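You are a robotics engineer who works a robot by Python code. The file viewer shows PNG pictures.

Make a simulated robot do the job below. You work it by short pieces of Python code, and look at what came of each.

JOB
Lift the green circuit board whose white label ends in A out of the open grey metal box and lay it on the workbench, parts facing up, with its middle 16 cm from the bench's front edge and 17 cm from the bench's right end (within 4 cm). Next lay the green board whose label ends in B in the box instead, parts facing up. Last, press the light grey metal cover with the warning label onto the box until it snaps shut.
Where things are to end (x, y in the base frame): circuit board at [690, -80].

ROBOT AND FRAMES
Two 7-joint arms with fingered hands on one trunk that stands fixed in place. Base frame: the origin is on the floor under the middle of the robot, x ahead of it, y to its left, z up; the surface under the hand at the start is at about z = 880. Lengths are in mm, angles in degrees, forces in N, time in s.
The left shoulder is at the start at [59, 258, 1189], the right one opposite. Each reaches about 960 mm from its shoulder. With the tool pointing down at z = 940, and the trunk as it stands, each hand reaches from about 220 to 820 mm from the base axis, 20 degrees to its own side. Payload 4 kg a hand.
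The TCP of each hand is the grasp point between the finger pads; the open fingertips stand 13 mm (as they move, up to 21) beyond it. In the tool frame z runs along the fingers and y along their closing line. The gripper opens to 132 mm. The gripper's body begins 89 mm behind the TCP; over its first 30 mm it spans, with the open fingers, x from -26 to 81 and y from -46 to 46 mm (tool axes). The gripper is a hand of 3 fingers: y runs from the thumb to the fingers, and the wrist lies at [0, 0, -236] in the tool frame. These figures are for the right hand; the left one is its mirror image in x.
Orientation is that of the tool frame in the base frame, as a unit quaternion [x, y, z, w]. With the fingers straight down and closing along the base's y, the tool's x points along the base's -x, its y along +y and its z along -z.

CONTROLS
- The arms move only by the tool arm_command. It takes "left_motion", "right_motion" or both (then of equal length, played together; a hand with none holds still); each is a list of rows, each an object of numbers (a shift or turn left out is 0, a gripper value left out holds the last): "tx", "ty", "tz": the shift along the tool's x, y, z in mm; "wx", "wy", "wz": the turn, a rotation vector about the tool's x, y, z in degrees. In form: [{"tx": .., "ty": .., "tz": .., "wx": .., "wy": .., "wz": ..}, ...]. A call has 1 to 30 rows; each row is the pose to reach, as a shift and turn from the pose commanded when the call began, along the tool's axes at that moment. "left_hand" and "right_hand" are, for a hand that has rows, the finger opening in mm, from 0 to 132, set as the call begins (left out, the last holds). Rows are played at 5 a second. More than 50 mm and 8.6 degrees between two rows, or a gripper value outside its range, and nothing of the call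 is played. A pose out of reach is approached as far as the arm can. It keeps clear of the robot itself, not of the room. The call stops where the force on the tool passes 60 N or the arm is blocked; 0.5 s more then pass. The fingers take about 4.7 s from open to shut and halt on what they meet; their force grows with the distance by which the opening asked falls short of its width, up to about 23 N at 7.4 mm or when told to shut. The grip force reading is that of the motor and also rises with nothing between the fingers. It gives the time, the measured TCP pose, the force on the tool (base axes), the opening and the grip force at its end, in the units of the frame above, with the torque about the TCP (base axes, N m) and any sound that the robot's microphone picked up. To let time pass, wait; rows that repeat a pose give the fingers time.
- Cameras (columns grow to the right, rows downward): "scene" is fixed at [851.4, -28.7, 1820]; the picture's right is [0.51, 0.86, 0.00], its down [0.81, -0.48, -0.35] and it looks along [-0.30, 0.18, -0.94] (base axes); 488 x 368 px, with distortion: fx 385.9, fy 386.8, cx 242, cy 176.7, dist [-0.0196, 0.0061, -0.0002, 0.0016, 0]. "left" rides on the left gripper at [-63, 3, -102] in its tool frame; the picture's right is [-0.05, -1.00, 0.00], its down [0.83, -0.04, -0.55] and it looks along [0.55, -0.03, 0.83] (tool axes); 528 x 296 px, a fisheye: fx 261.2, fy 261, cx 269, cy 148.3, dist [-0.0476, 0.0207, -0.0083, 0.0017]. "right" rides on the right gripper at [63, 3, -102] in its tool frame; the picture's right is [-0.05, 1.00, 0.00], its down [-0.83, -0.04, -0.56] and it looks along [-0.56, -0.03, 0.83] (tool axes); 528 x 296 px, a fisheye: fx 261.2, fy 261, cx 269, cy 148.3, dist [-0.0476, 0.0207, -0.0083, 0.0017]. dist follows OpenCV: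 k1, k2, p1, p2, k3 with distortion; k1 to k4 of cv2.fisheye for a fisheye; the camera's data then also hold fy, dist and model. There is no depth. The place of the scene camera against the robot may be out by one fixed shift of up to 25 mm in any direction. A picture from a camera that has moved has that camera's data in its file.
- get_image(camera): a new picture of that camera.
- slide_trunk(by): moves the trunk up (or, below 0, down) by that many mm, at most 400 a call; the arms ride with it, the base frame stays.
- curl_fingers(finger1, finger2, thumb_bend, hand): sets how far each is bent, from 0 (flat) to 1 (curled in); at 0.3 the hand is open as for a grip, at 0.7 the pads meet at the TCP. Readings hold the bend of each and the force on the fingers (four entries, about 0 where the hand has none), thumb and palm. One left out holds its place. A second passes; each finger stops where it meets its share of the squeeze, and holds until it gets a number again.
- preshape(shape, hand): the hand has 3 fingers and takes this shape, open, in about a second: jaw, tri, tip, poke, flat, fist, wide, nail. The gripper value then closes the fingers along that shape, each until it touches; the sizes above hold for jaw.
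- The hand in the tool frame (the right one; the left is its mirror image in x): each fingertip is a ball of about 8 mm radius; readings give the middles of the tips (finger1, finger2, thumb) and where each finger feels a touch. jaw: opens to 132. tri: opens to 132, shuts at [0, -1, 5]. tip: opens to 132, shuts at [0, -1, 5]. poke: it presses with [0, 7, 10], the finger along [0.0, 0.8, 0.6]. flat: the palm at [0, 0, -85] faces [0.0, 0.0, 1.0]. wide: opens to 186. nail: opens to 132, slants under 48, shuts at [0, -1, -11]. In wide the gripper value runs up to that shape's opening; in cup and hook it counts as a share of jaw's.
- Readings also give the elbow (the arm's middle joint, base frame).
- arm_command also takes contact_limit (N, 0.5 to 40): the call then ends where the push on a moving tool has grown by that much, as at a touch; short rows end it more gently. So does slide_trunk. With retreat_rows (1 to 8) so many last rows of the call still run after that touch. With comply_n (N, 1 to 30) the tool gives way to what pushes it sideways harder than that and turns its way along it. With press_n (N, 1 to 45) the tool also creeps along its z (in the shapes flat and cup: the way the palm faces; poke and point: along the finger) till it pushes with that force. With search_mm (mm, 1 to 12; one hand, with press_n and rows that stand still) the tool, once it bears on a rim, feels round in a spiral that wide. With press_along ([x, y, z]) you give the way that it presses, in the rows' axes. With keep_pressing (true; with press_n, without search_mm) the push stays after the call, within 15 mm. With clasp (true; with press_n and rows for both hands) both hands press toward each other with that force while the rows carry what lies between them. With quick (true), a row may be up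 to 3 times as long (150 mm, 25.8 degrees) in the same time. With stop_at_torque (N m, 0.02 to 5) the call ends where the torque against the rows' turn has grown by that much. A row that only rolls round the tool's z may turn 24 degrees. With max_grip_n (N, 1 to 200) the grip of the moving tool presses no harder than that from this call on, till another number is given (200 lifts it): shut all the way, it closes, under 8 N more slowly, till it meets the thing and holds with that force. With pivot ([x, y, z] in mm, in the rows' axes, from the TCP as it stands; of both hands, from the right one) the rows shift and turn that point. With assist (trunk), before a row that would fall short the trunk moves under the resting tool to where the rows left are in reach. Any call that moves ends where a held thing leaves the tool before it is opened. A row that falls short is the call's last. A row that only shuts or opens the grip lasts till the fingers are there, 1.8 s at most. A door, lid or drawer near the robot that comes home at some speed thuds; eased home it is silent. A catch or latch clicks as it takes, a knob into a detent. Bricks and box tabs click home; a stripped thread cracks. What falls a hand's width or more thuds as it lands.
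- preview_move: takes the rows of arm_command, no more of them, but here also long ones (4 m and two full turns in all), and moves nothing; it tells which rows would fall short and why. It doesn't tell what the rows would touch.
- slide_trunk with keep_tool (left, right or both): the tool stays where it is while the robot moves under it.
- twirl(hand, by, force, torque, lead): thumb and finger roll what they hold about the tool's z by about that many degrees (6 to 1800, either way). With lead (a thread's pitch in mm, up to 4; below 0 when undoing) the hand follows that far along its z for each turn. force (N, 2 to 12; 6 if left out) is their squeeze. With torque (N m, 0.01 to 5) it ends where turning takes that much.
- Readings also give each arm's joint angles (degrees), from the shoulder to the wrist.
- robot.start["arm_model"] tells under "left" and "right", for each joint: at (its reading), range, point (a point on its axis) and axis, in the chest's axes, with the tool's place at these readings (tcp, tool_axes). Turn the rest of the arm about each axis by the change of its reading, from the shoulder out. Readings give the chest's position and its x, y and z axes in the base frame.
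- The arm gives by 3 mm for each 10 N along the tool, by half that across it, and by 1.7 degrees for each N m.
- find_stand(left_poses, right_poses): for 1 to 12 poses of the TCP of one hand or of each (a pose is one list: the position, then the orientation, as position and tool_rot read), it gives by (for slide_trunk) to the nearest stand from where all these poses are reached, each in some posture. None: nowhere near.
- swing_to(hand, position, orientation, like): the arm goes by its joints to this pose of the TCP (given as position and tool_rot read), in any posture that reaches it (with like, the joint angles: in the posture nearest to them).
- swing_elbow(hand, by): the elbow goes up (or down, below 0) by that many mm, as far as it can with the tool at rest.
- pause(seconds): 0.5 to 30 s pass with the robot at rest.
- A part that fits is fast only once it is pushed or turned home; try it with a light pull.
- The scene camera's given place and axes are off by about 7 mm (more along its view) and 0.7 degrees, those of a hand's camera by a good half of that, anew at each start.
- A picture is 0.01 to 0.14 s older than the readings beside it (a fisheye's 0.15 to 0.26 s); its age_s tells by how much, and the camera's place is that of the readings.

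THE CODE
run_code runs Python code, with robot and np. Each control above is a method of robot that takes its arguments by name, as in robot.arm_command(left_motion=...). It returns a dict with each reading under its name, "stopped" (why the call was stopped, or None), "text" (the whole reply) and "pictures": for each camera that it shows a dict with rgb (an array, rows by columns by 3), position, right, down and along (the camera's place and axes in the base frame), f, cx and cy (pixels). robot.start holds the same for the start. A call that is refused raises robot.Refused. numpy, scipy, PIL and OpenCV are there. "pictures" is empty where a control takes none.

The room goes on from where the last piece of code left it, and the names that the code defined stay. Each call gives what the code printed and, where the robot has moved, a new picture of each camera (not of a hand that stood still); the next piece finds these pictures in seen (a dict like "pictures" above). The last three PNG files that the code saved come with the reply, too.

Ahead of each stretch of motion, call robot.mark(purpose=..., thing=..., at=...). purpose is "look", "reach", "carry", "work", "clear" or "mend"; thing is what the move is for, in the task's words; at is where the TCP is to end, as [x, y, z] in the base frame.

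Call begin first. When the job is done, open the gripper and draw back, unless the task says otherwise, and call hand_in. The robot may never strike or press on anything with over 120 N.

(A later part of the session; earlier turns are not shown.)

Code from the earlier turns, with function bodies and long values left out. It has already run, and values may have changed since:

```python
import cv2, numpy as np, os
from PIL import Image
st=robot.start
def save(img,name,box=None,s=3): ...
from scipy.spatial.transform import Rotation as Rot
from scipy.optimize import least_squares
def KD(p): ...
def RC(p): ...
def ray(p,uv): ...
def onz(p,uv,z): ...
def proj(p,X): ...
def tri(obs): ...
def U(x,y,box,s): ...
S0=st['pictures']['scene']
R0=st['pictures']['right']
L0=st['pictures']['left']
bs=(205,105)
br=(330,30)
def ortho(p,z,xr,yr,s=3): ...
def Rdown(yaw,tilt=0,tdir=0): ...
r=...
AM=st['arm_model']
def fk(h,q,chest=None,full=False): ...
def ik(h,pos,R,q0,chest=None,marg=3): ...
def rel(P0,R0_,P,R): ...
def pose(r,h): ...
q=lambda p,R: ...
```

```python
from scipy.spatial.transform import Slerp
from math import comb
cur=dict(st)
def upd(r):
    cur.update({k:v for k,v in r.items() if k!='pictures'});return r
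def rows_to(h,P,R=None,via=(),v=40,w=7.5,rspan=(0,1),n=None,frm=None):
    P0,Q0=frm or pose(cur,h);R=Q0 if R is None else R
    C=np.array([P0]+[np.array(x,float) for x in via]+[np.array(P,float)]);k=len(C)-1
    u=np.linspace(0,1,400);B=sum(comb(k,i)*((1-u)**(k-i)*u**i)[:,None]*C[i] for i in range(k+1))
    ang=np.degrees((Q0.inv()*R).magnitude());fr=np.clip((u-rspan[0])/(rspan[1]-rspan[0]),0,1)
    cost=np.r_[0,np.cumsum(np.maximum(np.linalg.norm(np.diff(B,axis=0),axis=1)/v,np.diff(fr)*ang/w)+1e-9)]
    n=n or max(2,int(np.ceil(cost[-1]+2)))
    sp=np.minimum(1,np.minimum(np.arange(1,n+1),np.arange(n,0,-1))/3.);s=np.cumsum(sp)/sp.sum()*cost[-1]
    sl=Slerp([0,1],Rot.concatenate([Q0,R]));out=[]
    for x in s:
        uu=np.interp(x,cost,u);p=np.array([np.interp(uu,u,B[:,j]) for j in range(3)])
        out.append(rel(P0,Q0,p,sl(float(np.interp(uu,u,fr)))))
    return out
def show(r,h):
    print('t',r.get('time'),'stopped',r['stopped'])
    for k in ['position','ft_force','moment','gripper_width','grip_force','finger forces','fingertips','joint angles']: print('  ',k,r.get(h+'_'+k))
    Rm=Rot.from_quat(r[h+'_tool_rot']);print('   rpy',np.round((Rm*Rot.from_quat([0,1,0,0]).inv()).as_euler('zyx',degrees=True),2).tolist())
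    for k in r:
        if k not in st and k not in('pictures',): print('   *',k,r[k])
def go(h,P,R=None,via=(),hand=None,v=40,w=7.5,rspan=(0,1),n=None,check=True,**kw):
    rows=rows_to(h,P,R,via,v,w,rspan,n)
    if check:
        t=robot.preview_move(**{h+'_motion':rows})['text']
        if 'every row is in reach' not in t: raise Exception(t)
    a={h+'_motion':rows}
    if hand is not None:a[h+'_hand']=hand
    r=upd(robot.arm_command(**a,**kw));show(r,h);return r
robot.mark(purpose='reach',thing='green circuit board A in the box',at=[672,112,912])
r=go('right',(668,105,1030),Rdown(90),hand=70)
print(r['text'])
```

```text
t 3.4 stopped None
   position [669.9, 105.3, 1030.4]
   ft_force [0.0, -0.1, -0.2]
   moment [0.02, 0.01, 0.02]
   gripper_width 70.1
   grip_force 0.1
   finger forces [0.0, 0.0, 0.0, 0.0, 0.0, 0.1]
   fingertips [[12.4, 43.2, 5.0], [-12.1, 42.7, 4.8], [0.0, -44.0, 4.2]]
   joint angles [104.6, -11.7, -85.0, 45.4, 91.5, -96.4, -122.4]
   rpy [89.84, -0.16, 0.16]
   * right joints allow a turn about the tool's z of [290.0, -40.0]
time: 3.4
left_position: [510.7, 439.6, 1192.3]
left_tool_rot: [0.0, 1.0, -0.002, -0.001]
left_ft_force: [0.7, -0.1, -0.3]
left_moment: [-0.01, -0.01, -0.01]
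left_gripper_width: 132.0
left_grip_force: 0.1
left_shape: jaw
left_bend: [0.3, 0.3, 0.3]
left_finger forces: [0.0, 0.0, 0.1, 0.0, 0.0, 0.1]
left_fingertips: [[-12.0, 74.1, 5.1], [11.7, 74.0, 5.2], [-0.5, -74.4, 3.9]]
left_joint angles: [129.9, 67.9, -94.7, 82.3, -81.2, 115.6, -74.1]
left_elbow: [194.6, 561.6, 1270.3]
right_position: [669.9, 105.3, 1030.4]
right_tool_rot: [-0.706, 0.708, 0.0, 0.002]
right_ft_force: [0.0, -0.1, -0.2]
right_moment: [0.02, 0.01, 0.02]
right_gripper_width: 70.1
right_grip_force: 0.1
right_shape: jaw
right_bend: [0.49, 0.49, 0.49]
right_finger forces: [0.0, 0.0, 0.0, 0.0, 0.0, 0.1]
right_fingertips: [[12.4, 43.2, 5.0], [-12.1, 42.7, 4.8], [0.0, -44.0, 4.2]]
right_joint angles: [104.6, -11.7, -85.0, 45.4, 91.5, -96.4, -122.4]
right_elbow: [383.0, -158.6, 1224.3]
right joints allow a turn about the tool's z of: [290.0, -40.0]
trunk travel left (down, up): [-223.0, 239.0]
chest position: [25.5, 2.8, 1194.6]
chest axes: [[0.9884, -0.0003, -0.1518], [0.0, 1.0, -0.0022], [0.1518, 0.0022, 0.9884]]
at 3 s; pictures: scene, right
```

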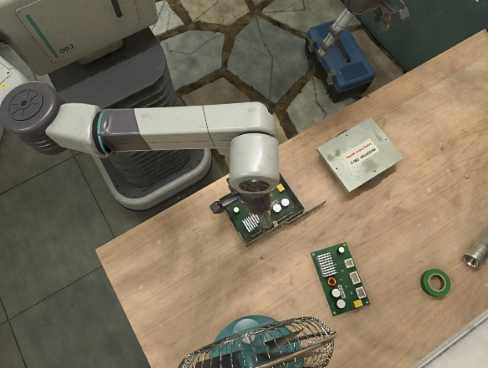

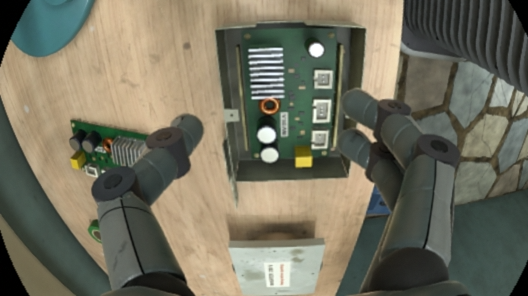

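```python
R1=seen['right'];S1=seen['scene'];c1=dict(cur)
print({k:v for k,v in R1.items() if k!='rgb'})
save(R1['rgb'],'a.png',(205,10,385,210),7)
save(R1['rgb'],'b.png',(55,105,175,195),10)
save(R1['rgb'],'c.png',(215,206,345,296),10)
```

```text
{'position': array([ 668.2,   41.9, 1132.8]), 'right': array([-1. ,  0.1, -0. ]), 'down': array([0. , 0.8, 0.6]), 'along': array([ 0. ,  0.6, -0.8]), 'f': 261.2, 'cx': 269.0, 'cy': 148.3, 'fy': 261.0, 'dist': array([-0.,  0., -0.,  0.]), 'model': 'fisheye', 'age_s': 0.236}
at 3 s; pictures: a.png, b.png, c.png
```

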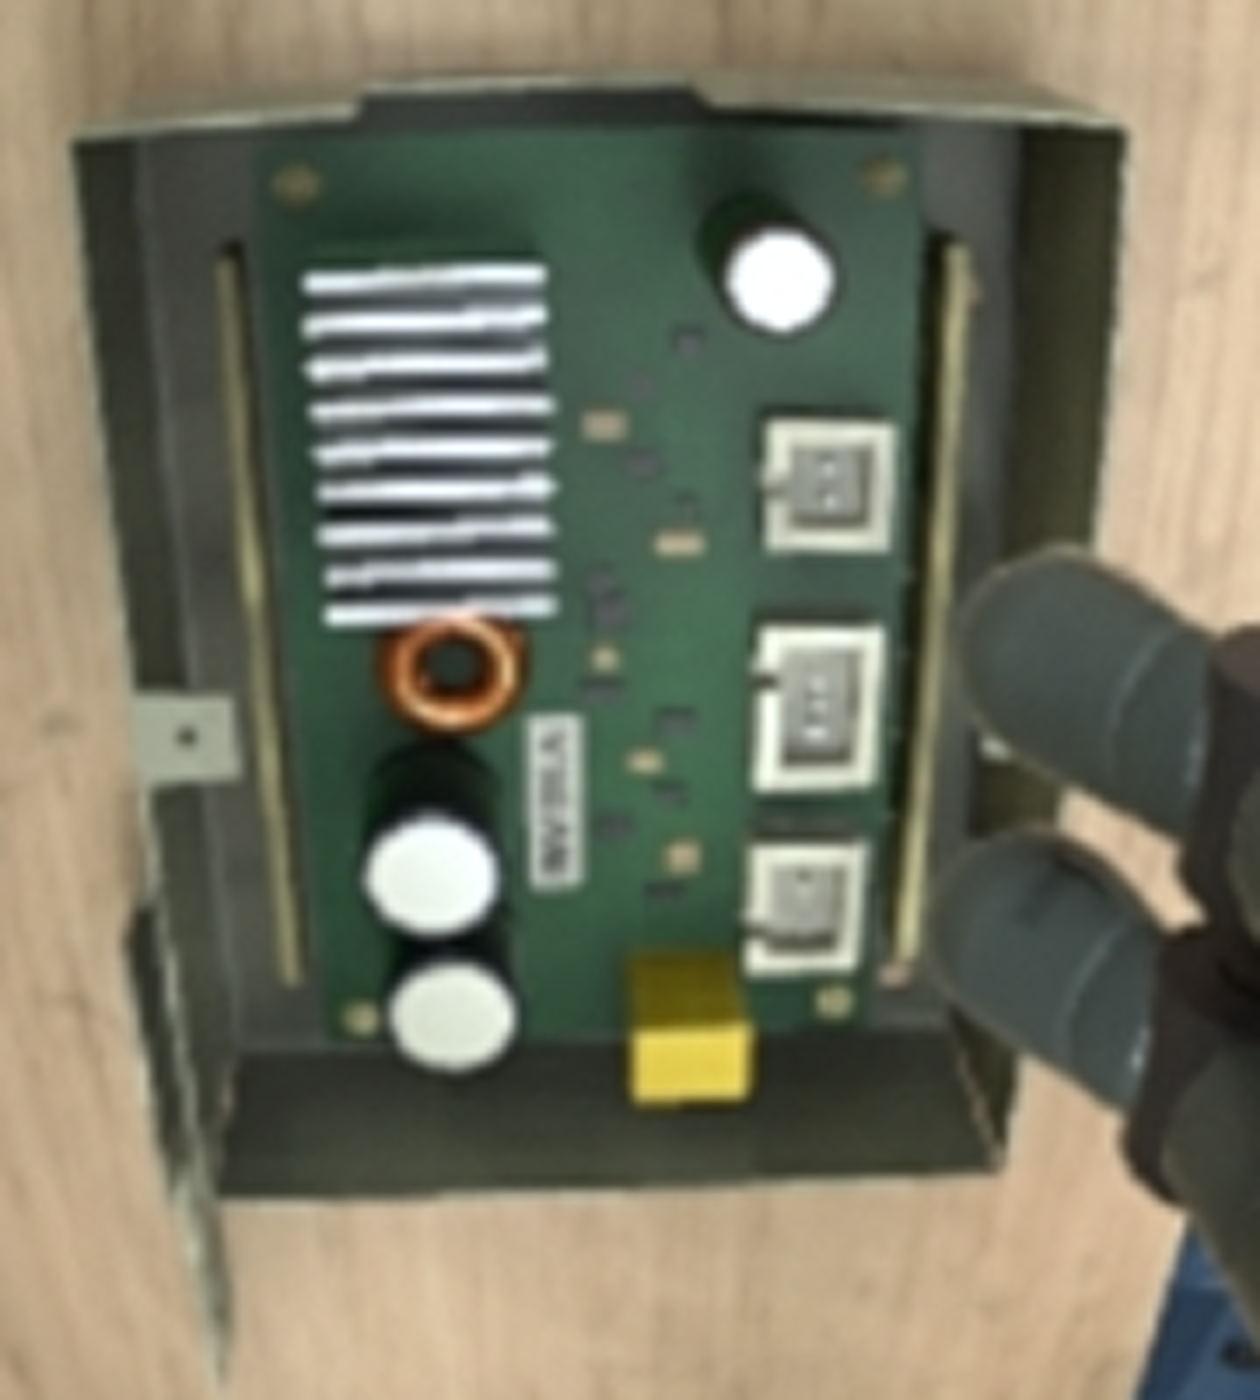

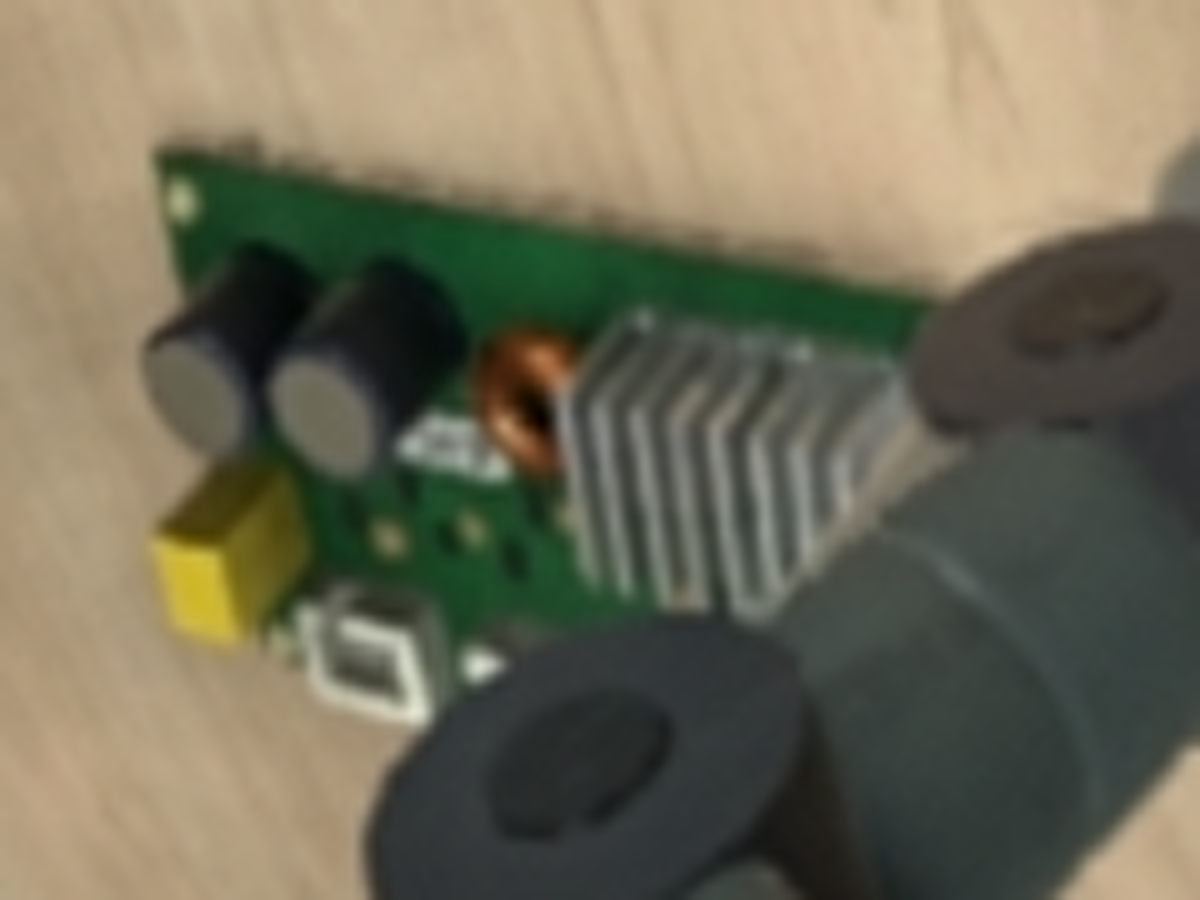

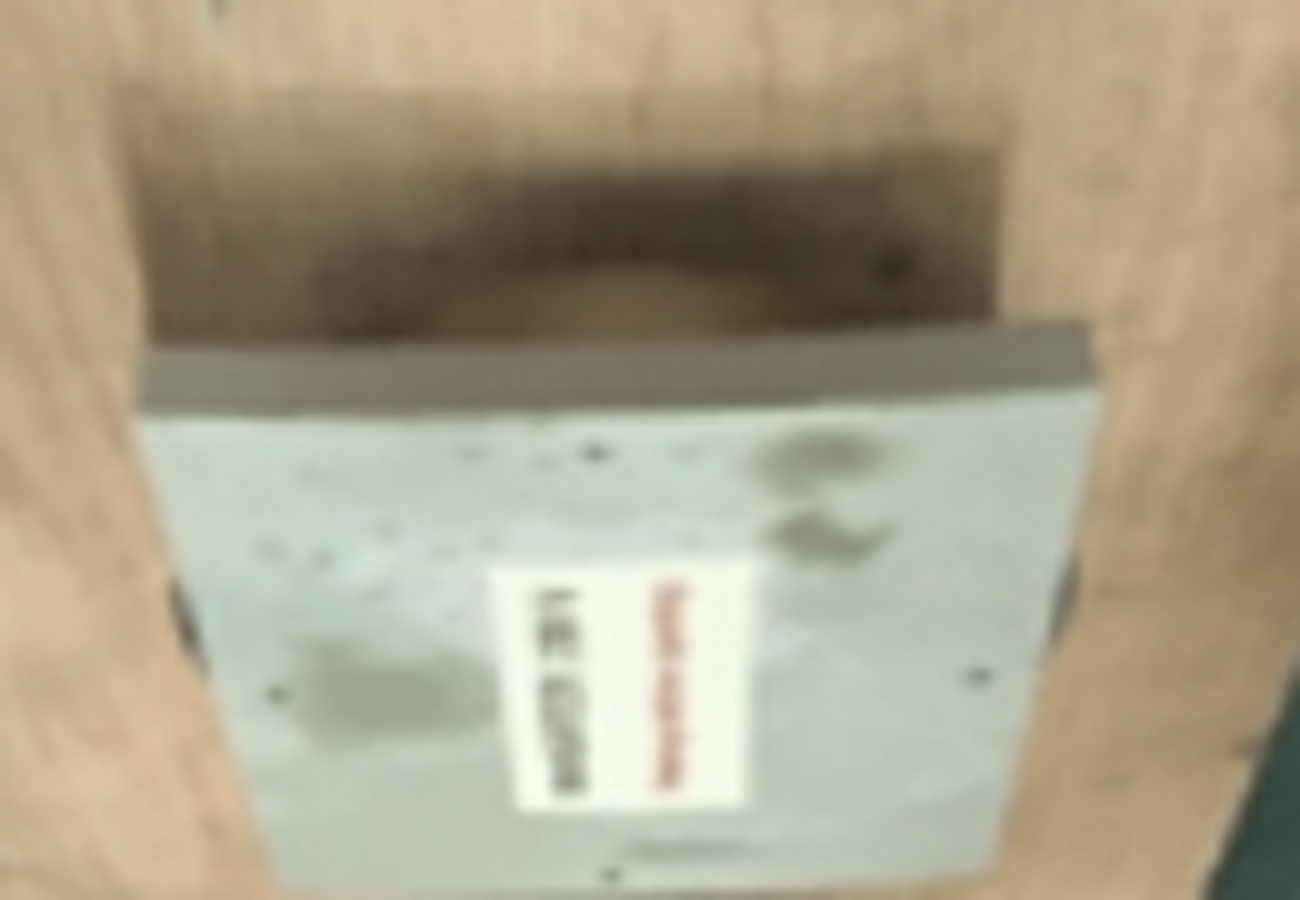

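```python
VIEW={'S0':(S0,'scene'),'R0':(R0,'right'),'L0':(L0,'left'),'R1':(R1,'right')}
OBS={}
def add(v,box,s,d):
    for k,xy in d.items(): OBS.setdefault(k,{})[v]=U(*xy,box,s)
add('S0',bs,6,{'bNR':(85,568),'bNL':(424,372),'bFL':(596,628),'bFR':(250,840),'Asc':(187,629),'Ay':(455,495),'tabN':(263,477),'tabF':(417,714),'cNR':(669,263),'cFR':(865,522),'cNL':(991,72),'cFL':(1193,316),
 'chN':(850,182),'chR':(790,381),'chF':(1018,397),'chL':(1084,207),'Ac1':(243,577),'Ac2':(316,535),'Ac3':(384,493),'t_spot':(340,916),'Bc4':(772,1266),'Bcap1':(786,1126),'Bcap2':(816,1192),'By':(921,1192),'Bh4':(776,1247),
 'AhNL':(420,455),'AhFR':(243,782),'AhNR':(143,619),'AhFL':(525,610),'Acap1':(433,620),'Acap2':(481,584),'Acoil':(371,652),'plate':(725,577)})
add('S0',(0,0),3,{'t_corner':(287,749),'t_1':(476,725),'t_2':(624,710),'t_3':(424,861),'t_4':(719,509),'t_5':(1103,289)})
add('R0',(0,0),3,{'t_corner':(446,92),'t_1':(717,177),'t_2':(934,264),'t_3':(578,319),'t_4':(1225,81)})
add('L0',(0,0),3,{'t_4':(1282,135),'t_5':(541,69),'Asc':(1415,27),'tabN':(1349,58),'bNR':(1441,102),'bNL':(1232,30),'Ac1':(1362,24),'t_2':(1471,43),'t_1':(1538,149)})
add('R0',br,6,{'bNR':(198,188),'bNL':(728,243),'bFR':(148,653),'Asc':(260,343),'Ay':(636,394),'tabN':(491,237),'cNR':(983,345),'cFR':(874,720),'chN':(1119,402),'chR':(949,553),'chF':(1021,690),'chL':(1167,567),
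 'Ac1':(360,297),'Ac2':(468,303),'Ac3':(570,311),'t_spot':(148,696),'Bc4':(234,1119),'Bcap1':(343,1087),'AhNL':(624,281),'AhFR':(167,523)})
add('R1',(205,10),7,{'bNR':(1127,124),'bFR':(72,137),'bNL':(1003,1167),'Asc':(780,279),'Ay':(691,1063),'tabF':(187,738),'Ac1':(829,485),'Ac2':(819,707),'Ac3':(805,907),'AhNL':(833,1000),'AhFR':(297,184),'AhNR':(884,177),'AhFL':(361,1019),'Acap1':(432,875),'Acap2':(452,1016),'Acoil':(452,669),'plate':(224,1385)})
add('R1',(55,105),10,{'Bc4':(152,152),'Bh4':(181,201),'Bcap1':(322,425),'Bcap2':(197,410),'By':(198,590)})
add('R1',(215,206),10,{'cNR':(1103,385),'cFR':(135,414),'cNL':(995,868),'cFL':(278,890),'chN':(979,677),'chR':(595,453),'chF':(276,694),'chL':(611,875)})
OBS['t_spot']['R1']=np.array([186.6,45.3])
def corr(p,e):
    q=dict(p);Rc=RC(p);u,_,vt=np.linalg.svd(Rc);Rc=u@vt
    q['position']=p['position']+Rc@e[:3];R2=Rc@Rot.from_rotvec(np.radians(e[3:6])).as_matrix()
    q['right'],q['down'],q['along']=R2.T;return q
FIX=[]  # (view, X in base, uv, sigma px)
EXTRA=[]
def bundle(verbose=True):
    names=[k for k in OBS if len(OBS[k])>=2];cams=['scene','right','left'];vs=[v for v in VIEW if VIEW[v][1]!='scene']
    X0=np.array([tri([(VIEW[v][0],uv) for v,uv in OBS[k].items()])[0] for k in names])
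    groups=[['bNR','bNL','bFL','bFR'],['cNR','cFR','cNL','cFL','chN','chR','chF','chL'],['AhNL','AhFR','AhNR','AhFL'],['Ac1','Ac2','Ac3'],['Acap1','Acap2'],['Bcap1','Bcap2'],['tabN','tabF'],[k for k in names if k.startswith('t_')],['Bh1','Bh2','Bh3','Bh4']]
    def unpack(x):
        E=dict(zip(cams,x[:18].reshape(3,6)));EV=dict(zip(vs,x[18:18+6*len(vs)].reshape(-1,6)));X=dict(zip(names,x[18+6*len(vs):].reshape(-1,3)))
        PV={v:corr(p,E[c]+EV.get(v,0)) for v,(p,c) in VIEW.items()};return E,EV,X,PV
    def f(x):
        E,EV,X,PV=unpack(x);res=[]
        for v in VIEW:
            ks=[k for k in names if v in OBS[k]]
            if ks: res+=list(((proj(PV[v],np.array([X[k] for k in ks]))-np.array([OBS[k][v] for k in ks]))/0.4).ravel())
        for v,Xf,uv,sg in FIX: res+=list((proj(corr(VIEW[v][0],E[VIEW[v][1]]),Xf)-uv)/sg)
        res+=list(E['scene']/[14,14,16,.5,.5,.5])+list(E['right']/[2.5,2.5,3,.3,.3,.3])+list(E['left']/[2.5,2.5,3,.3,.3,.3])
        for v in vs: res+=list(EV[v]/[.6,.6,.6,.12,.12,.12])
        for g in groups:
            z=np.array([X[k][2] for k in g if k in X])
            if len(z): res+=list((z-z.mean())/0.3)
        res.append((X['t_spot'][2]-880)/2)
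        for fn in EXTRA: res+=list(fn(X))
        return np.array(res)
    s=least_squares(f,np.r_[np.zeros(18+6*len(vs)),X0.ravel()],loss='soft_l1',f_scale=2.0,x_scale='jac',max_nfev=40)
    E,EV,X,PV=unpack(s.x)
    if verbose:
        for c in E: print(c,np.round(E[c],2).tolist())
        for c in EV: print(c,np.round(EV[c],2).tolist())
        for k in names: print(k,X[k],{v:round(float(np.linalg.norm(proj(PV[v],X[k])-uv)),1) for v,uv in OBS[k].items()})
    return E,X,PV
E,X,PV=bundle()
```

```text
scene [-4.38, 0.87, 6.28, -0.22, 0.72, 0.79]
right [-1.44, 2.98, -3.63, -0.18, 0.33, -0.51]
left [-0.36, -1.37, 5.18, 0.1, -0.11, 0.29]
R0 [-0.06, 0.08, -0.11, 0.01, -0.02, -0.01]
L0 [-0.02, -0.08, 0.16, 0.02, -0.02, 0.04]
R1 [-0.02, 0.06, -0.02, -0.04, 0.07, -0.05]
bNR [589.2  68.  921.4] {'S0': 0.4, 'L0': 1.1, 'R0': 0.4, 'R1': 0.2}
bNL [589.5 230.4 921.4] {'S0': 0.5, 'L0': 0.2, 'R0': 0.2, 'R1': 0.1}
bFR [715.8  68.1 921.3] {'S0': 0.8, 'R0': 0.5, 'R1': 0.1}
Asc [630.8  91.9 912. ] {'S0': 0.1, 'L0': 0.1, 'R0': 0.1, 'R1': 0.0}
Ay [639.9 215.  910.9] {'S0': 0.3, 'R0': 0.2, 'R1': 0.2}
tabN [595.3 149.7 921.9] {'S0': 0.3, 'L0': 0.1, 'R0': 0.2}
tabF [709.7 149.4 921.9] {'S0': 0.1, 'R1': 0.0}
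cNR [605.9 341.8 934.1] {'S0': 0.3, 'R0': 0.8, 'R1': 0.4}
cFR [739.9 343.2 934.1] {'S0': 0.2, 'R0': 0.6, 'R1': 0.3}
cNL [605.2 513.1 934.1] {'S0': 0.1, 'R1': 0.1}
cFL [740.7 513.5 934.2] {'S0': 0.4, 'R1': 0.3}
chN [616.1 429.  934.2] {'S0': 0.0, 'R0': 0.2, 'R1': 0.1}
chR [676.2 353.3 934.1] {'S0': 0.3, 'R0': 0.1, 'R1': 0.2}
chF [730.6 428.7 934.1] {'S0': 0.2, 'R0': 0.2, 'R1': 0.3}
chL [677.8 506.1 934.2] {'S0': 0.4, 'R0': 0.3, 'R1': 0.0}
Ac1 [621.  124.7 899.1] {'S0': 0.1, 'L0': 0.4, 'R0': 0.3, 'R1': 0.2}
Ac2 [621.1 159.3 899.1] {'S0': 0.2, 'R0': 0.1, 'R1': 0.1}
Ac3 [621.2 194.  899.1] {'S0': 0.2, 'R0': 0.1, 'R1': 0.1}
t_spot [756.1  86.2 880. ] {'S0': 0.2, 'R0': 0.3, 'R1': 0.1}
Bc4 [953.2 154.1 884.3] {'S0': 0.3, 'R0': 0.4, 'R1': 0.4}
Bcap1 [912.9 184.  909.5] {'S0': 0.1, 'R0': 0.5, 'R1': 0.4}
Bcap2 [937.4 180.5 909.5] {'S0': 0.6, 'R1': 0.4}
By [958.9 213.2 906.6] {'S0': 0.1, 'R1': 0.0}
Bh4 [948.  160.1 887.2] {'S0': 0.3, 'R1': 0.2}
AhNL [613.4 217.8 891. ] {'S0': 0.4, 'R0': 0.1, 'R1': 0.2}
AhFR [692.2  80.9 891. ] {'S0': 0.2, 'R0': 0.4, 'R1': 0.2}
AhNR [612.8  81.5 891. ] {'S0': 0.1, 'R1': 0.1}
AhFL [692.5 218.  891. ] {'S0': 0.3, 'R1': 0.1}
Acap1 [678.7 178.5 911.3] {'S0': 0.2, 'R1': 0.1}
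Acap2 [676.8 203.6 911.3] {'S0': 0.1, 'R1': 0.0}
Acoil [674.6 152.8 896.3] {'S0': 0.0, 'R1': 0.0}
plate [724.1 293.4 902.8] {'S0': 0.5, 'R1': 0.2}
t_corner [ 530.3 -244.7  879.9] {'S0': 0.4, 'R0': 0.3}
t_1 [ 593.8 -106.3  879.9] {'S0': 0.2, 'R0': 0.2, 'L0': 0.2}
t_2 [645.    2.  879.9] {'S0': 0.1, 'R0': 0.2, 'L0': 0.3}
t_3 [ 666.9 -190.4  880. ] {'S0': 0.2, 'R0': 0.2}
t_4 [535.8 159.2 880. ] {'S0': 0.3, 'R0': 0.1, 'L0': 0.2}
t_5 [535.  582.6 879.9] {'S0': 0.3, 'L0': 0.2}
at 3 s; pictures: none, as the robot has not moved
```

```python
def tipsW(c,h):
    P,Q=pose(c,h);return P+Q.apply(np.array(c[h+'_fingertips']))
def circ(p,Xc,r):
    d=Xc-p['position'];D=np.linalg.norm(d);d/=D;a=np.cross(d,[0.3,0.2,1]);a/=np.linalg.norm(a);b=np.cross(d,a);t=np.linspace(0,2*np.pi,60)
    return proj(p,Xc+r/np.sqrt(1-(r/D)**2)*(np.outer(np.cos(t),a)+np.outer(np.sin(t),b)))
def crop(p,box,s,polys=(),pts=()):
    im=cv2.resize(p['rgb'][box[1]:box[3],box[0]:box[2]],None,fx=s,fy=s,interpolation=cv2.INTER_CUBIC)
    for uv,col in polys: cv2.polylines(im,[np.round((uv-box[:2]+.5)*s-.5).astype(np.int32)],True,col,1)
    for uv,col in pts: cv2.drawMarker(im,tuple(int(a) for a in np.round((uv-box[:2]+.5)*s-.5)),col,0,10,1)
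    return im
def tipview(p,c,h,box,s):
    pl=[]
    for T in tipsW(c,h): pl+=[(circ(p,T,8),(255,0,0)),(circ(corr(p,E[h]),T,8),(0,255,255))]
    return crop(p,box,s,pl)
Image.fromarray(np.hstack([tipview(R1,c1,'right',(150,80,220,180),9),tipview(R1,c1,'right',(325,80,405,180),9)])).save('a.png')
Image.fromarray(np.hstack([tipview(R0,st,'right',(100,80,170,170),9),tipview(R0,st,'right',(375,80,455,170),9)])).save('b.png')
Image.fromarray(np.hstack([tipview(L0,st,'left',(85,80,165,170),9),tipview(L0,st,'left',(390,80,460,170),9)])).save('c.png')
```

```text
at 3 s; pictures: a.png, b.png, c.png
```

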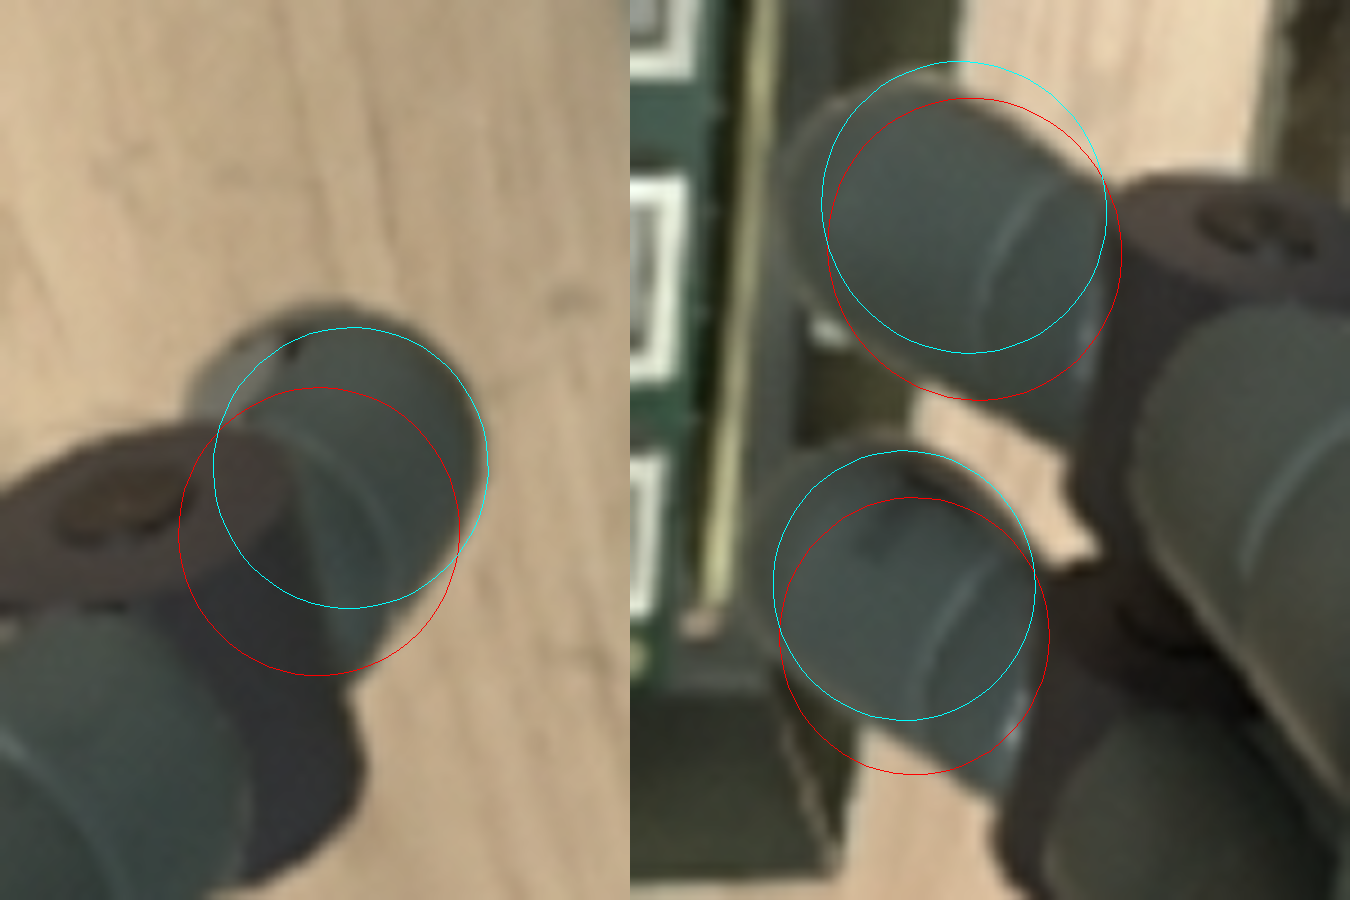

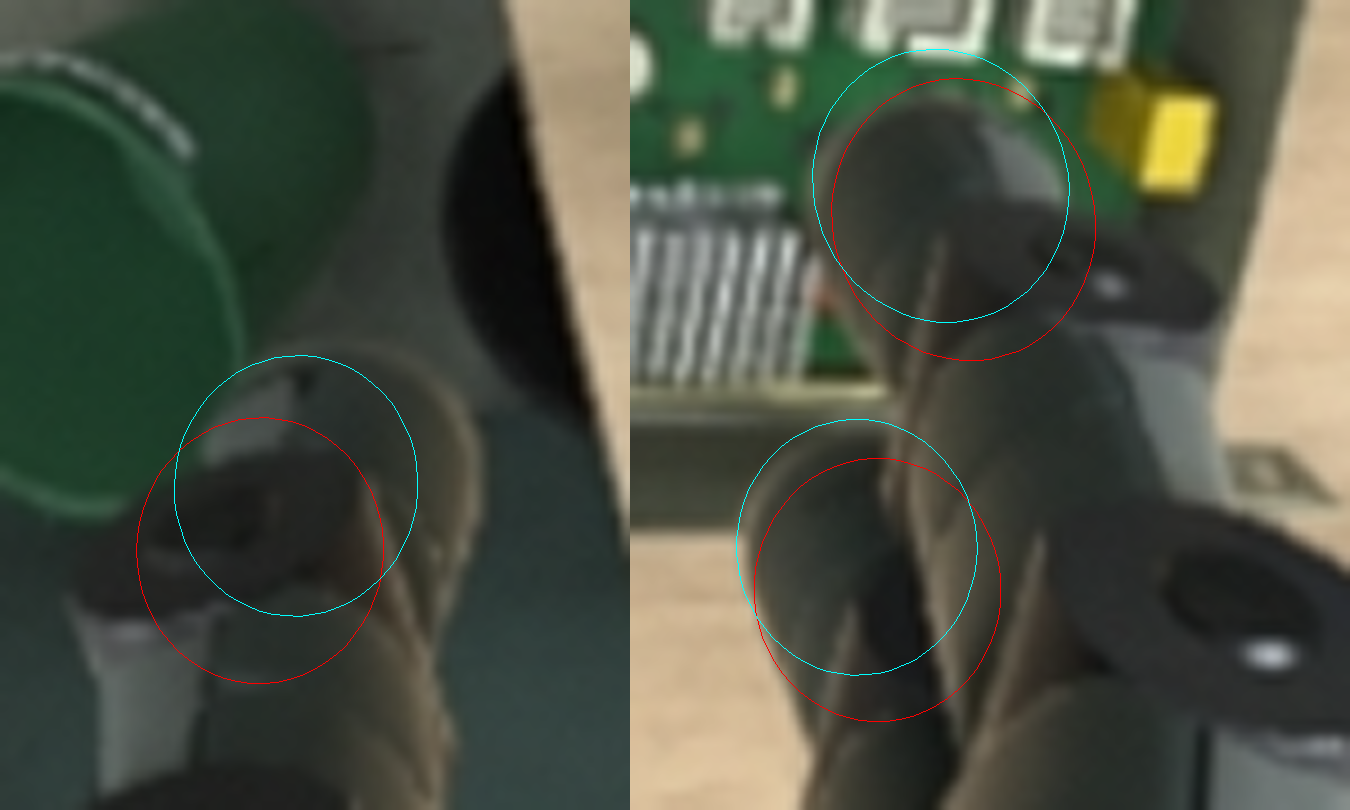

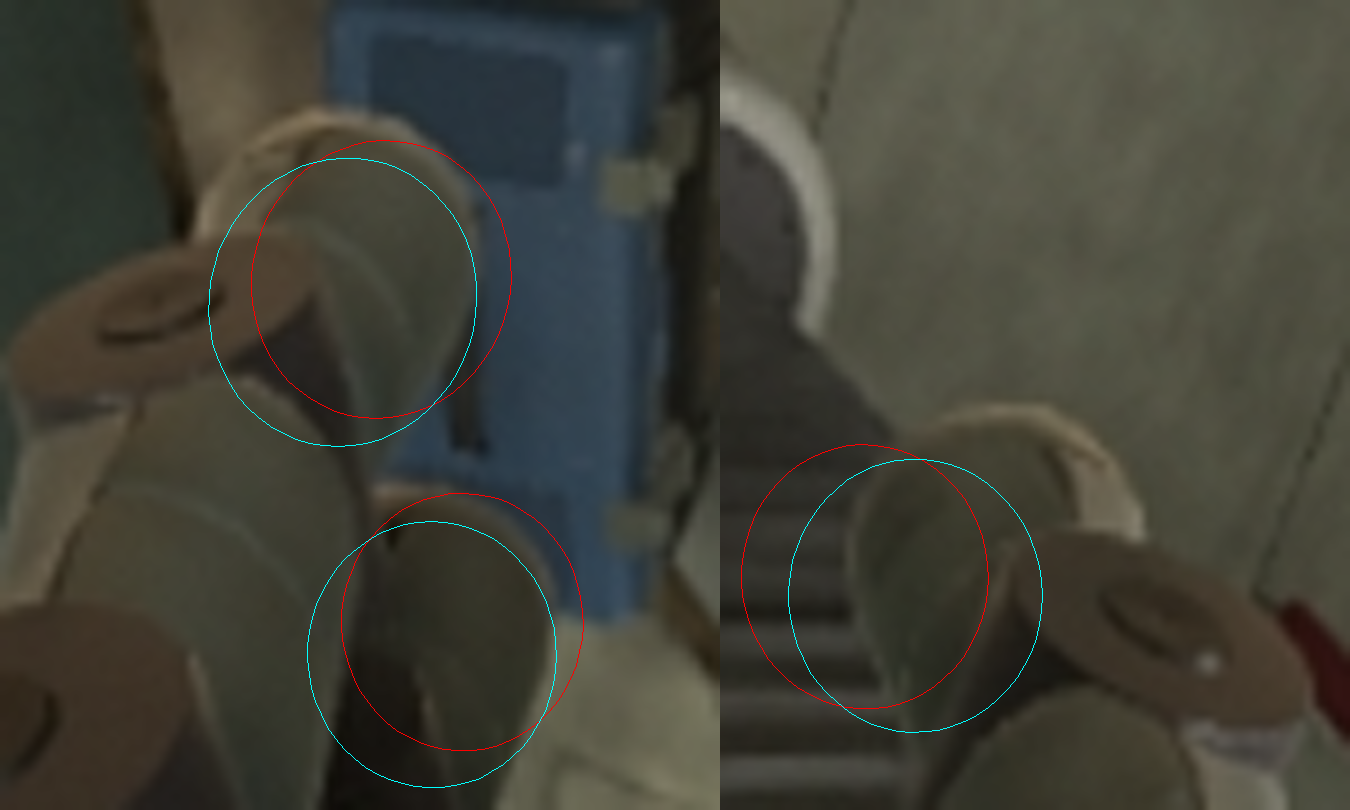

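```python
def ontool(p,c,h,uv,x):
    P,Q=pose(c,h);o=Q.inv().apply(p['position']-P);d=Q.inv().apply(ray(p,np.array(uv,float)));return o+d*(x-o[0])/d[0]
for v,c,pts in [('R1',c1,[((187,130.5),0),((163.5,137.5),10),((116,181.5),11),((357,104),12),((395,106.5),22),((440,146),23),((354,144),-12)]),('R0',st,[((138.5,132),0),((123.5,138.5),10),((117,180),11),((411,104),12),((425,109),22),((442,146),23)])]:
    for uv,x in pts: print(v,uv,ontool(PV[v],c,'right',uv,x))
b1=(205,10)
for z in (908,911,914):
    print(z,[onz(PV['R1'],U(*u,b1,7),z) for u in [(302,272),(546,263),(557,615),(324,626)]])
    print(z,[onz(PV['S0'],U(*u,bs,6),z) for u in [(263,765),(222,692),(328,630),(367,700)]])
    print(z,[onz(PV['R0'],U(*u,br,6),z) for u in [(222,556),(234,452)]])
for z in (888,890): print('board',[onz(PV['R1'],U(*u,b1,7),z) for u in [(252,140),(922,130),(865,1030),(328,1043)]])
for z in (890,895,900):
    print('rail',z,[onz(PV['R1'],U(*u,b1,7),z) for u in [(226,258),(293,984),(958,245),(905,962)]])
    print('rail',z,[onz(PV['S0'],U(*u,bs,6),z) for u in [(277,794),(527,643),(150,586),(393,447)]])
    print('rail',z,[onz(PV['R0'],U(*u,br,6),z) for u in [(197,561),(240,215)]])
print('tab',[onz(PV['R1'],U(*u,b1,7),921.5) for u in [(135,692),(233,696),(240,778),(143,785)]])
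Image.fromarray(np.hstack([ortho(PV['R1'],911,(580,730),(55,155),7),ortho(PV['R0'],911,(580,730),(55,155),7)])).save('a.png')
save(R1['rgb'],'b.png',None,3)
```

```text
R1 (187, 130.5) [  0.  -44.9   4.9]
R1 (163.5, 137.5) [ 10.  -47.4 -17.9]
R1 (116, 181.5) [ 11.  -56.3 -48.1]
R1 (357, 104) [12.  40.5  3.9]
R1 (395, 106.5) [ 22.   48.7 -20. ]
R1 (440, 146) [ 23.   52.  -50.4]
R1 (354, 144) [-12.   42.3   5. ]
R0 (138.5, 132) [  0.  -71.    4.4]
R0 (123.5, 138.5) [ 10.  -65.1 -18.8]
R0 (117, 180) [ 11.  -51.9 -48.8]
R0 (411, 104) [12.  73.4  1.3]
R0 (425, 109) [ 22.   63.9 -25.1]
R0 (442, 146) [ 23.   54.1 -52.8]
908 [array([690.9,  90.2, 908. ]), array([660.1,  90.4, 908. ]), array([659.8, 139.8, 908. ]), array([691.5, 140.1, 908. ])]
908 [array([693.1,  89. , 908. ]), array([659.4,  90.6, 908. ]), array([660. , 140.6, 908. ]), array([692.5, 138.4, 908. ])]
908 [array([693.5,  91.2, 908. ]), array([662.7,  90.3, 908. ])]
911 [array([690.6,  89.5, 911. ]), array([660.2,  89.8, 911. ]), array([659.9, 138.6, 911. ]), array([691.3, 138.8, 911. ])]
911 [array([693.6,  88.6, 911. ]), array([660. ,  90.2, 911. ]), array([660.6, 140. , 911. ]), array([693. , 137.8, 911. ])]
911 [array([691.9,  89.9, 911. ]), array([661.3,  89. , 911. ])]
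914 [array([690.3,  88.9, 914. ]), array([660.3,  89.2, 914. ]), array([660. , 137.3, 914. ]), array([691. , 137.5, 914. ])]
914 [array([694.1,  88.2, 914. ]), array([660.6,  89.8, 914. ]), array([661.2, 139.5, 914. ]), array([693.5, 137.3, 914. ])]
914 [array([690.2,  88.7, 914. ]), array([660. ,  87.8, 914. ])]
board [array([698.2,  74.8, 888. ]), array([606.9,  74.9, 888. ]), array([606.7, 226.5, 888. ]), array([698.8, 225. , 888. ])]
board [array([698. ,  74.5, 890. ]), array([607.4,  74.7, 890. ]), array([607.2, 225. , 890. ]), array([698.6, 223.5, 890. ])]
rail 890 [array([702.8,  91.1, 890. ]), array([703.4, 211.3, 890. ]), array([601.7,  91.2, 890. ]), array([601.5, 211.2, 890. ])]
rail 890 [array([703. ,  89.9, 890. ]), array([703.8, 211. , 890. ]), array([601.7,  91.1, 890. ]), array([603. , 210.7, 890. ])]
rail 890 [array([704.9,  91.3, 890. ]), array([603.5,  91.8, 890. ])]
rail 895 [array([702.1,  90.1, 895. ]), array([702.7, 207.8, 895. ]), array([603.1,  90.2, 895. ]), array([602.9, 207.8, 895. ])]
rail 895 [array([703.7,  89.3, 895. ]), array([704.5, 209.7, 895. ]), array([603. ,  90.5, 895. ]), array([604.4, 209.4, 895. ])]
rail 895 [array([702.1,  89.3, 895. ]), array([602.1,  89.8, 895. ])]
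rail 900 [array([701.4,  89.2, 900. ]), array([702. , 204.4, 900. ]), array([604.4,  89.2, 900. ]), array([604.3, 204.4, 900. ])]
rail 900 [array([704.5,  88.6, 900. ]), array([705.3, 208.4, 900. ]), array([604.4,  89.8, 900. ]), array([605.7, 208. , 900. ])]
rail 900 [array([699.3,  87.3, 900. ]), array([600.7,  87.8, 900. ])]
tab [array([716. , 142.3, 921.5]), array([703. , 143.7, 921.5]), array([703.3, 155.9, 921.5]), array([716.6, 156.3, 921.5])]
at 3 s; pictures: a.png, b.png
```

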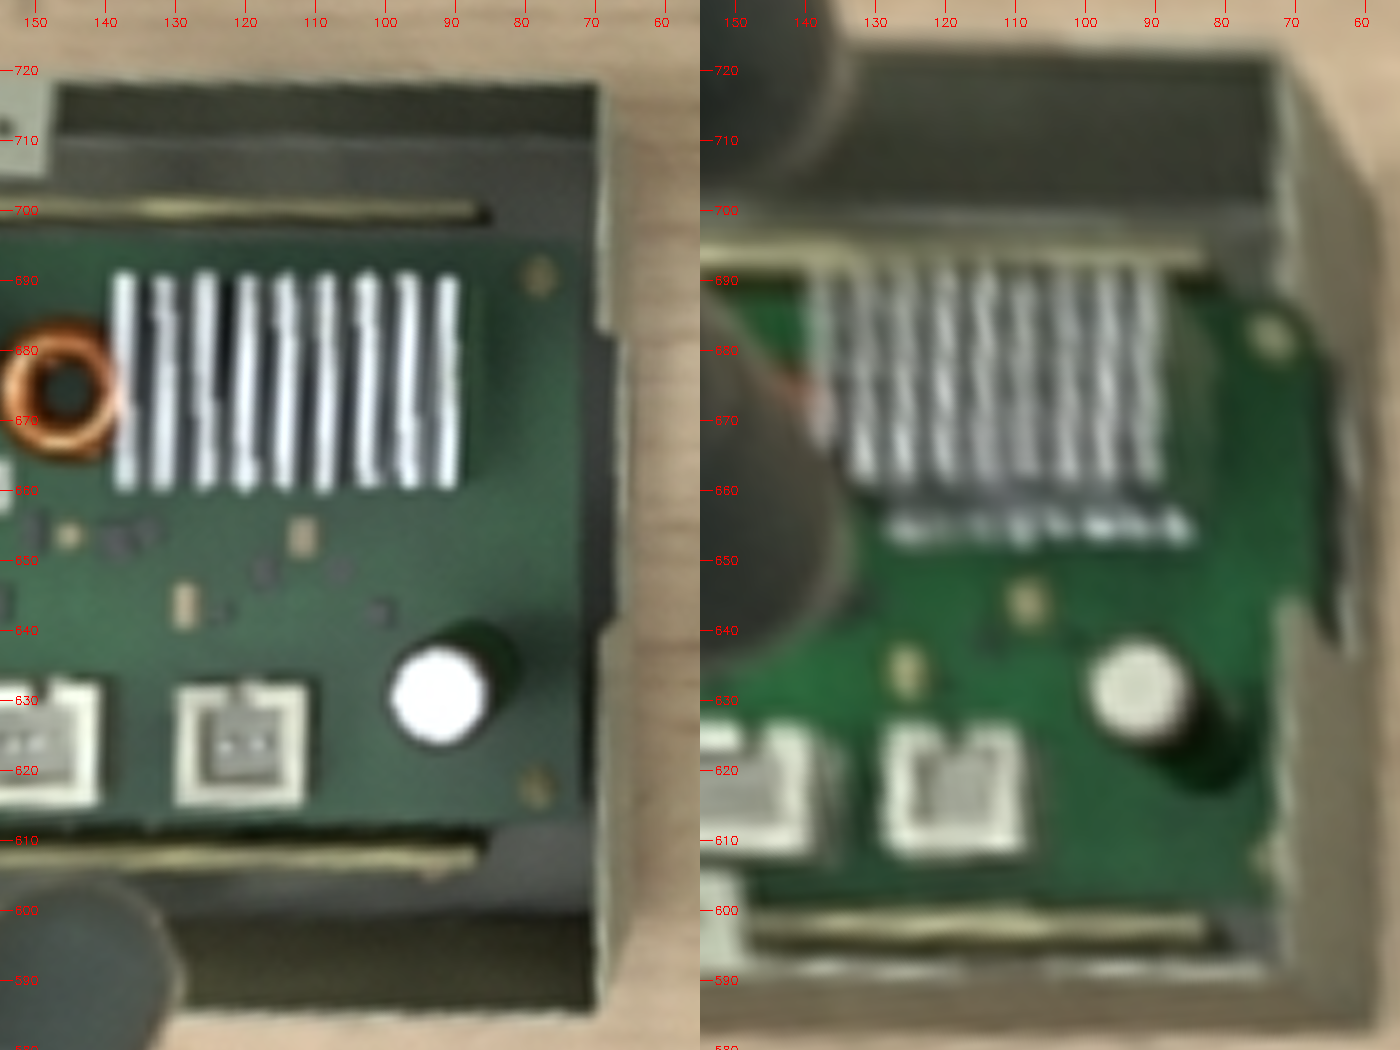

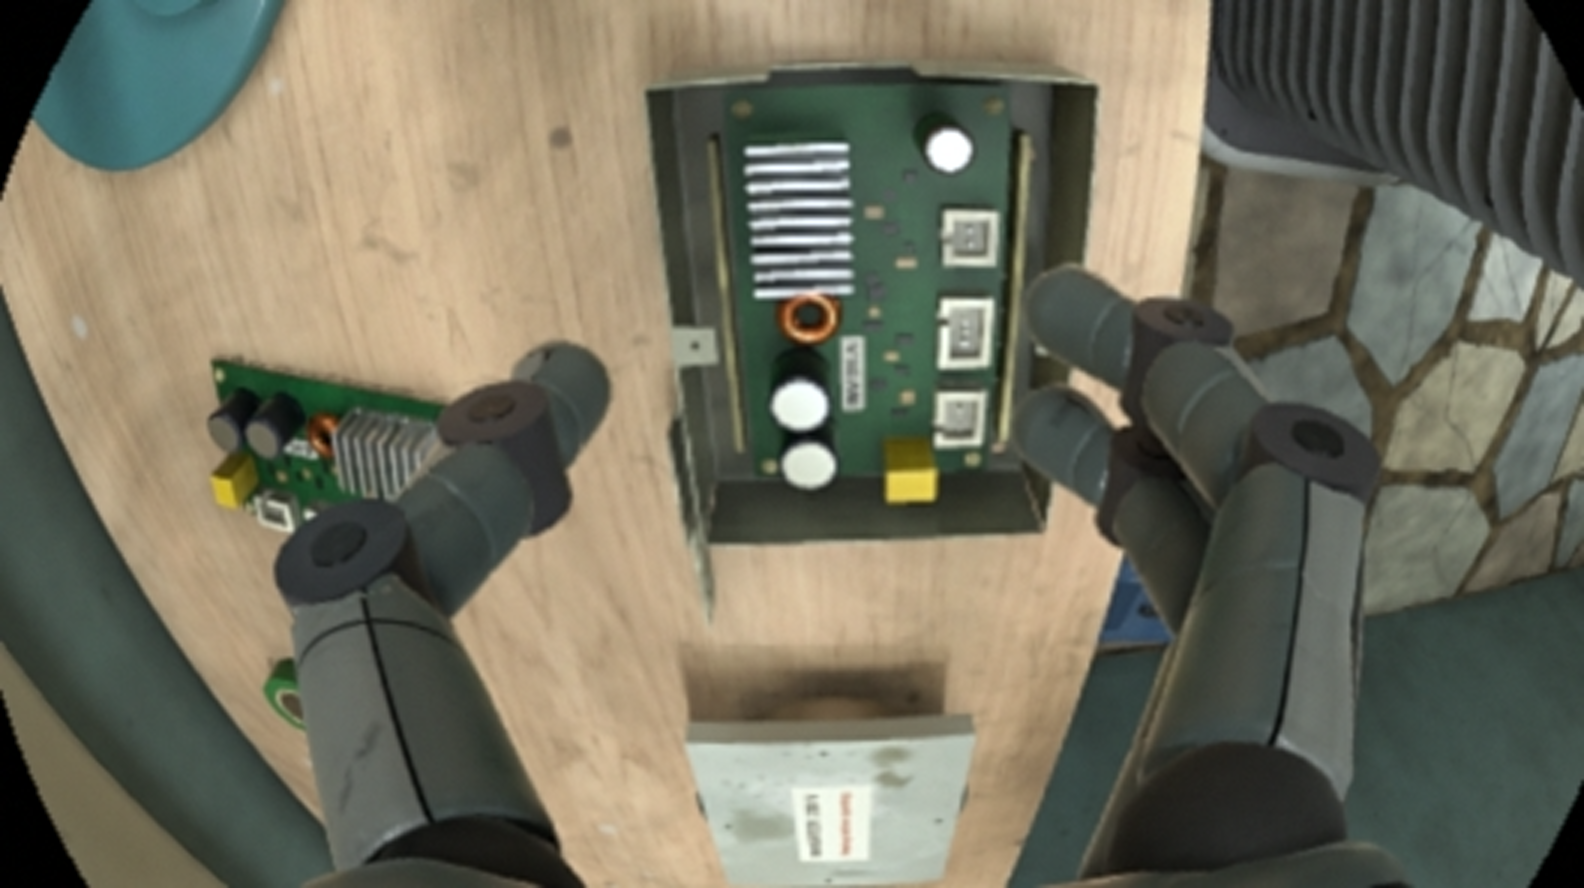

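```python
RA=Rdown(90,7,0)
PA=np.array([701.8,121.5,906])-RA.apply([0,-38,4]);print(PA, PA+RA.apply([0,17,5]))
robot.mark(purpose='reach',thing='green circuit board A in the box',at=PA.round().tolist())
r=go('right',PA+[0,0,36],RA,hand=58,v=25)
```

```text
[663.6 121.5 905.3] [647.3 121.5 898.3]
t 5.9 stopped None
   position [659.7, 120.4, 944.0]
   ft_force [0.8, -0.1, 1.3]
   moment [-0.01, -0.01, 0.03]
   gripper_width 58.0
   grip_force 0.1
   finger forces [0.0, 0.0, 0.1, 0.0, 0.0, 0.0]
   fingertips [[12.0, 37.6, 4.5], [-12.4, 36.6, 4.7], [0.0, -37.5, 4.2]]
   joint angles [98.1, -6.6, -91.9, 60.5, 83.9, -85.5, -112.4]
   rpy [89.91, -6.98, -0.17]
   * right joints allow a turn about the tool's z of [290.0, -50.0]
at 6 s; pictures: scene, right
```

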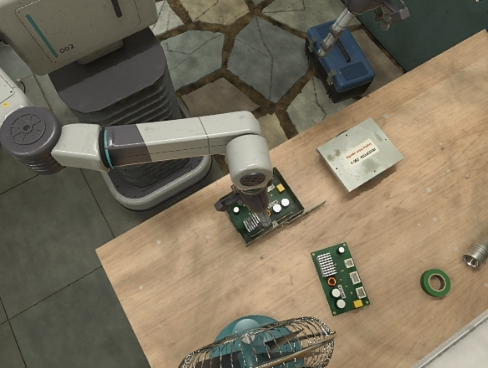

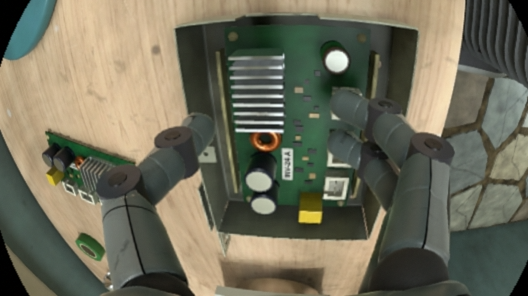

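```python
R2=seen['right'];c2=dict(cur)
print(R2['position'],r['pictures']['right']['position'],r['chest position'])
g=robot.get_image(camera='right');print(g.keys(),g['text'],g['pictures']['right']['position'])
b2=(165,5,430,270)
save(R2['rgb'],'a.png',b2,5)
save(R2['rgb'],'b.png',(35,120,145,220),10)
```

```text
Traceback (most recent call last):
  File "code12", line 3, in <module>
    print(R2['position'],r['pictures']['right']['position'],r['chest position'])
                         ~~~~~~~~~~~~~^^^^^^^^^
KeyError: 'right'
at 6 s; pictures: none, as the robot has not moved
```

```python
P_,Q_=pose(cur,'right')
print(R2['position'],P_+Q_.apply([63,3,-102]),r['chest position'])
P_,Q_=pose(c1,'right');print(R1['position'],P_+Q_.apply([63,3,-102]))
g=robot.get_image(camera='right');print(g.keys(),g['text'],g['pictures']['right']['position'])
b2=(165,5,430,270)
save(R2['rgb'],'a.png',b2,5)
save(R2['rgb'],'b.png',(35,120,145,220),10)
```

```text
[ 647.    57.7 1043.5] [ 644.2   57.7 1045.1] [25.3, 3.1, 1194.7]
[ 668.2   41.9 1132.8] [ 666.4   42.  1132.2]
dict_keys(['stopped', 'text', 'taken', 'pictures']) taken [ 647.    57.7 1043.5]
at 6 s; pictures: a.png, b.png
```

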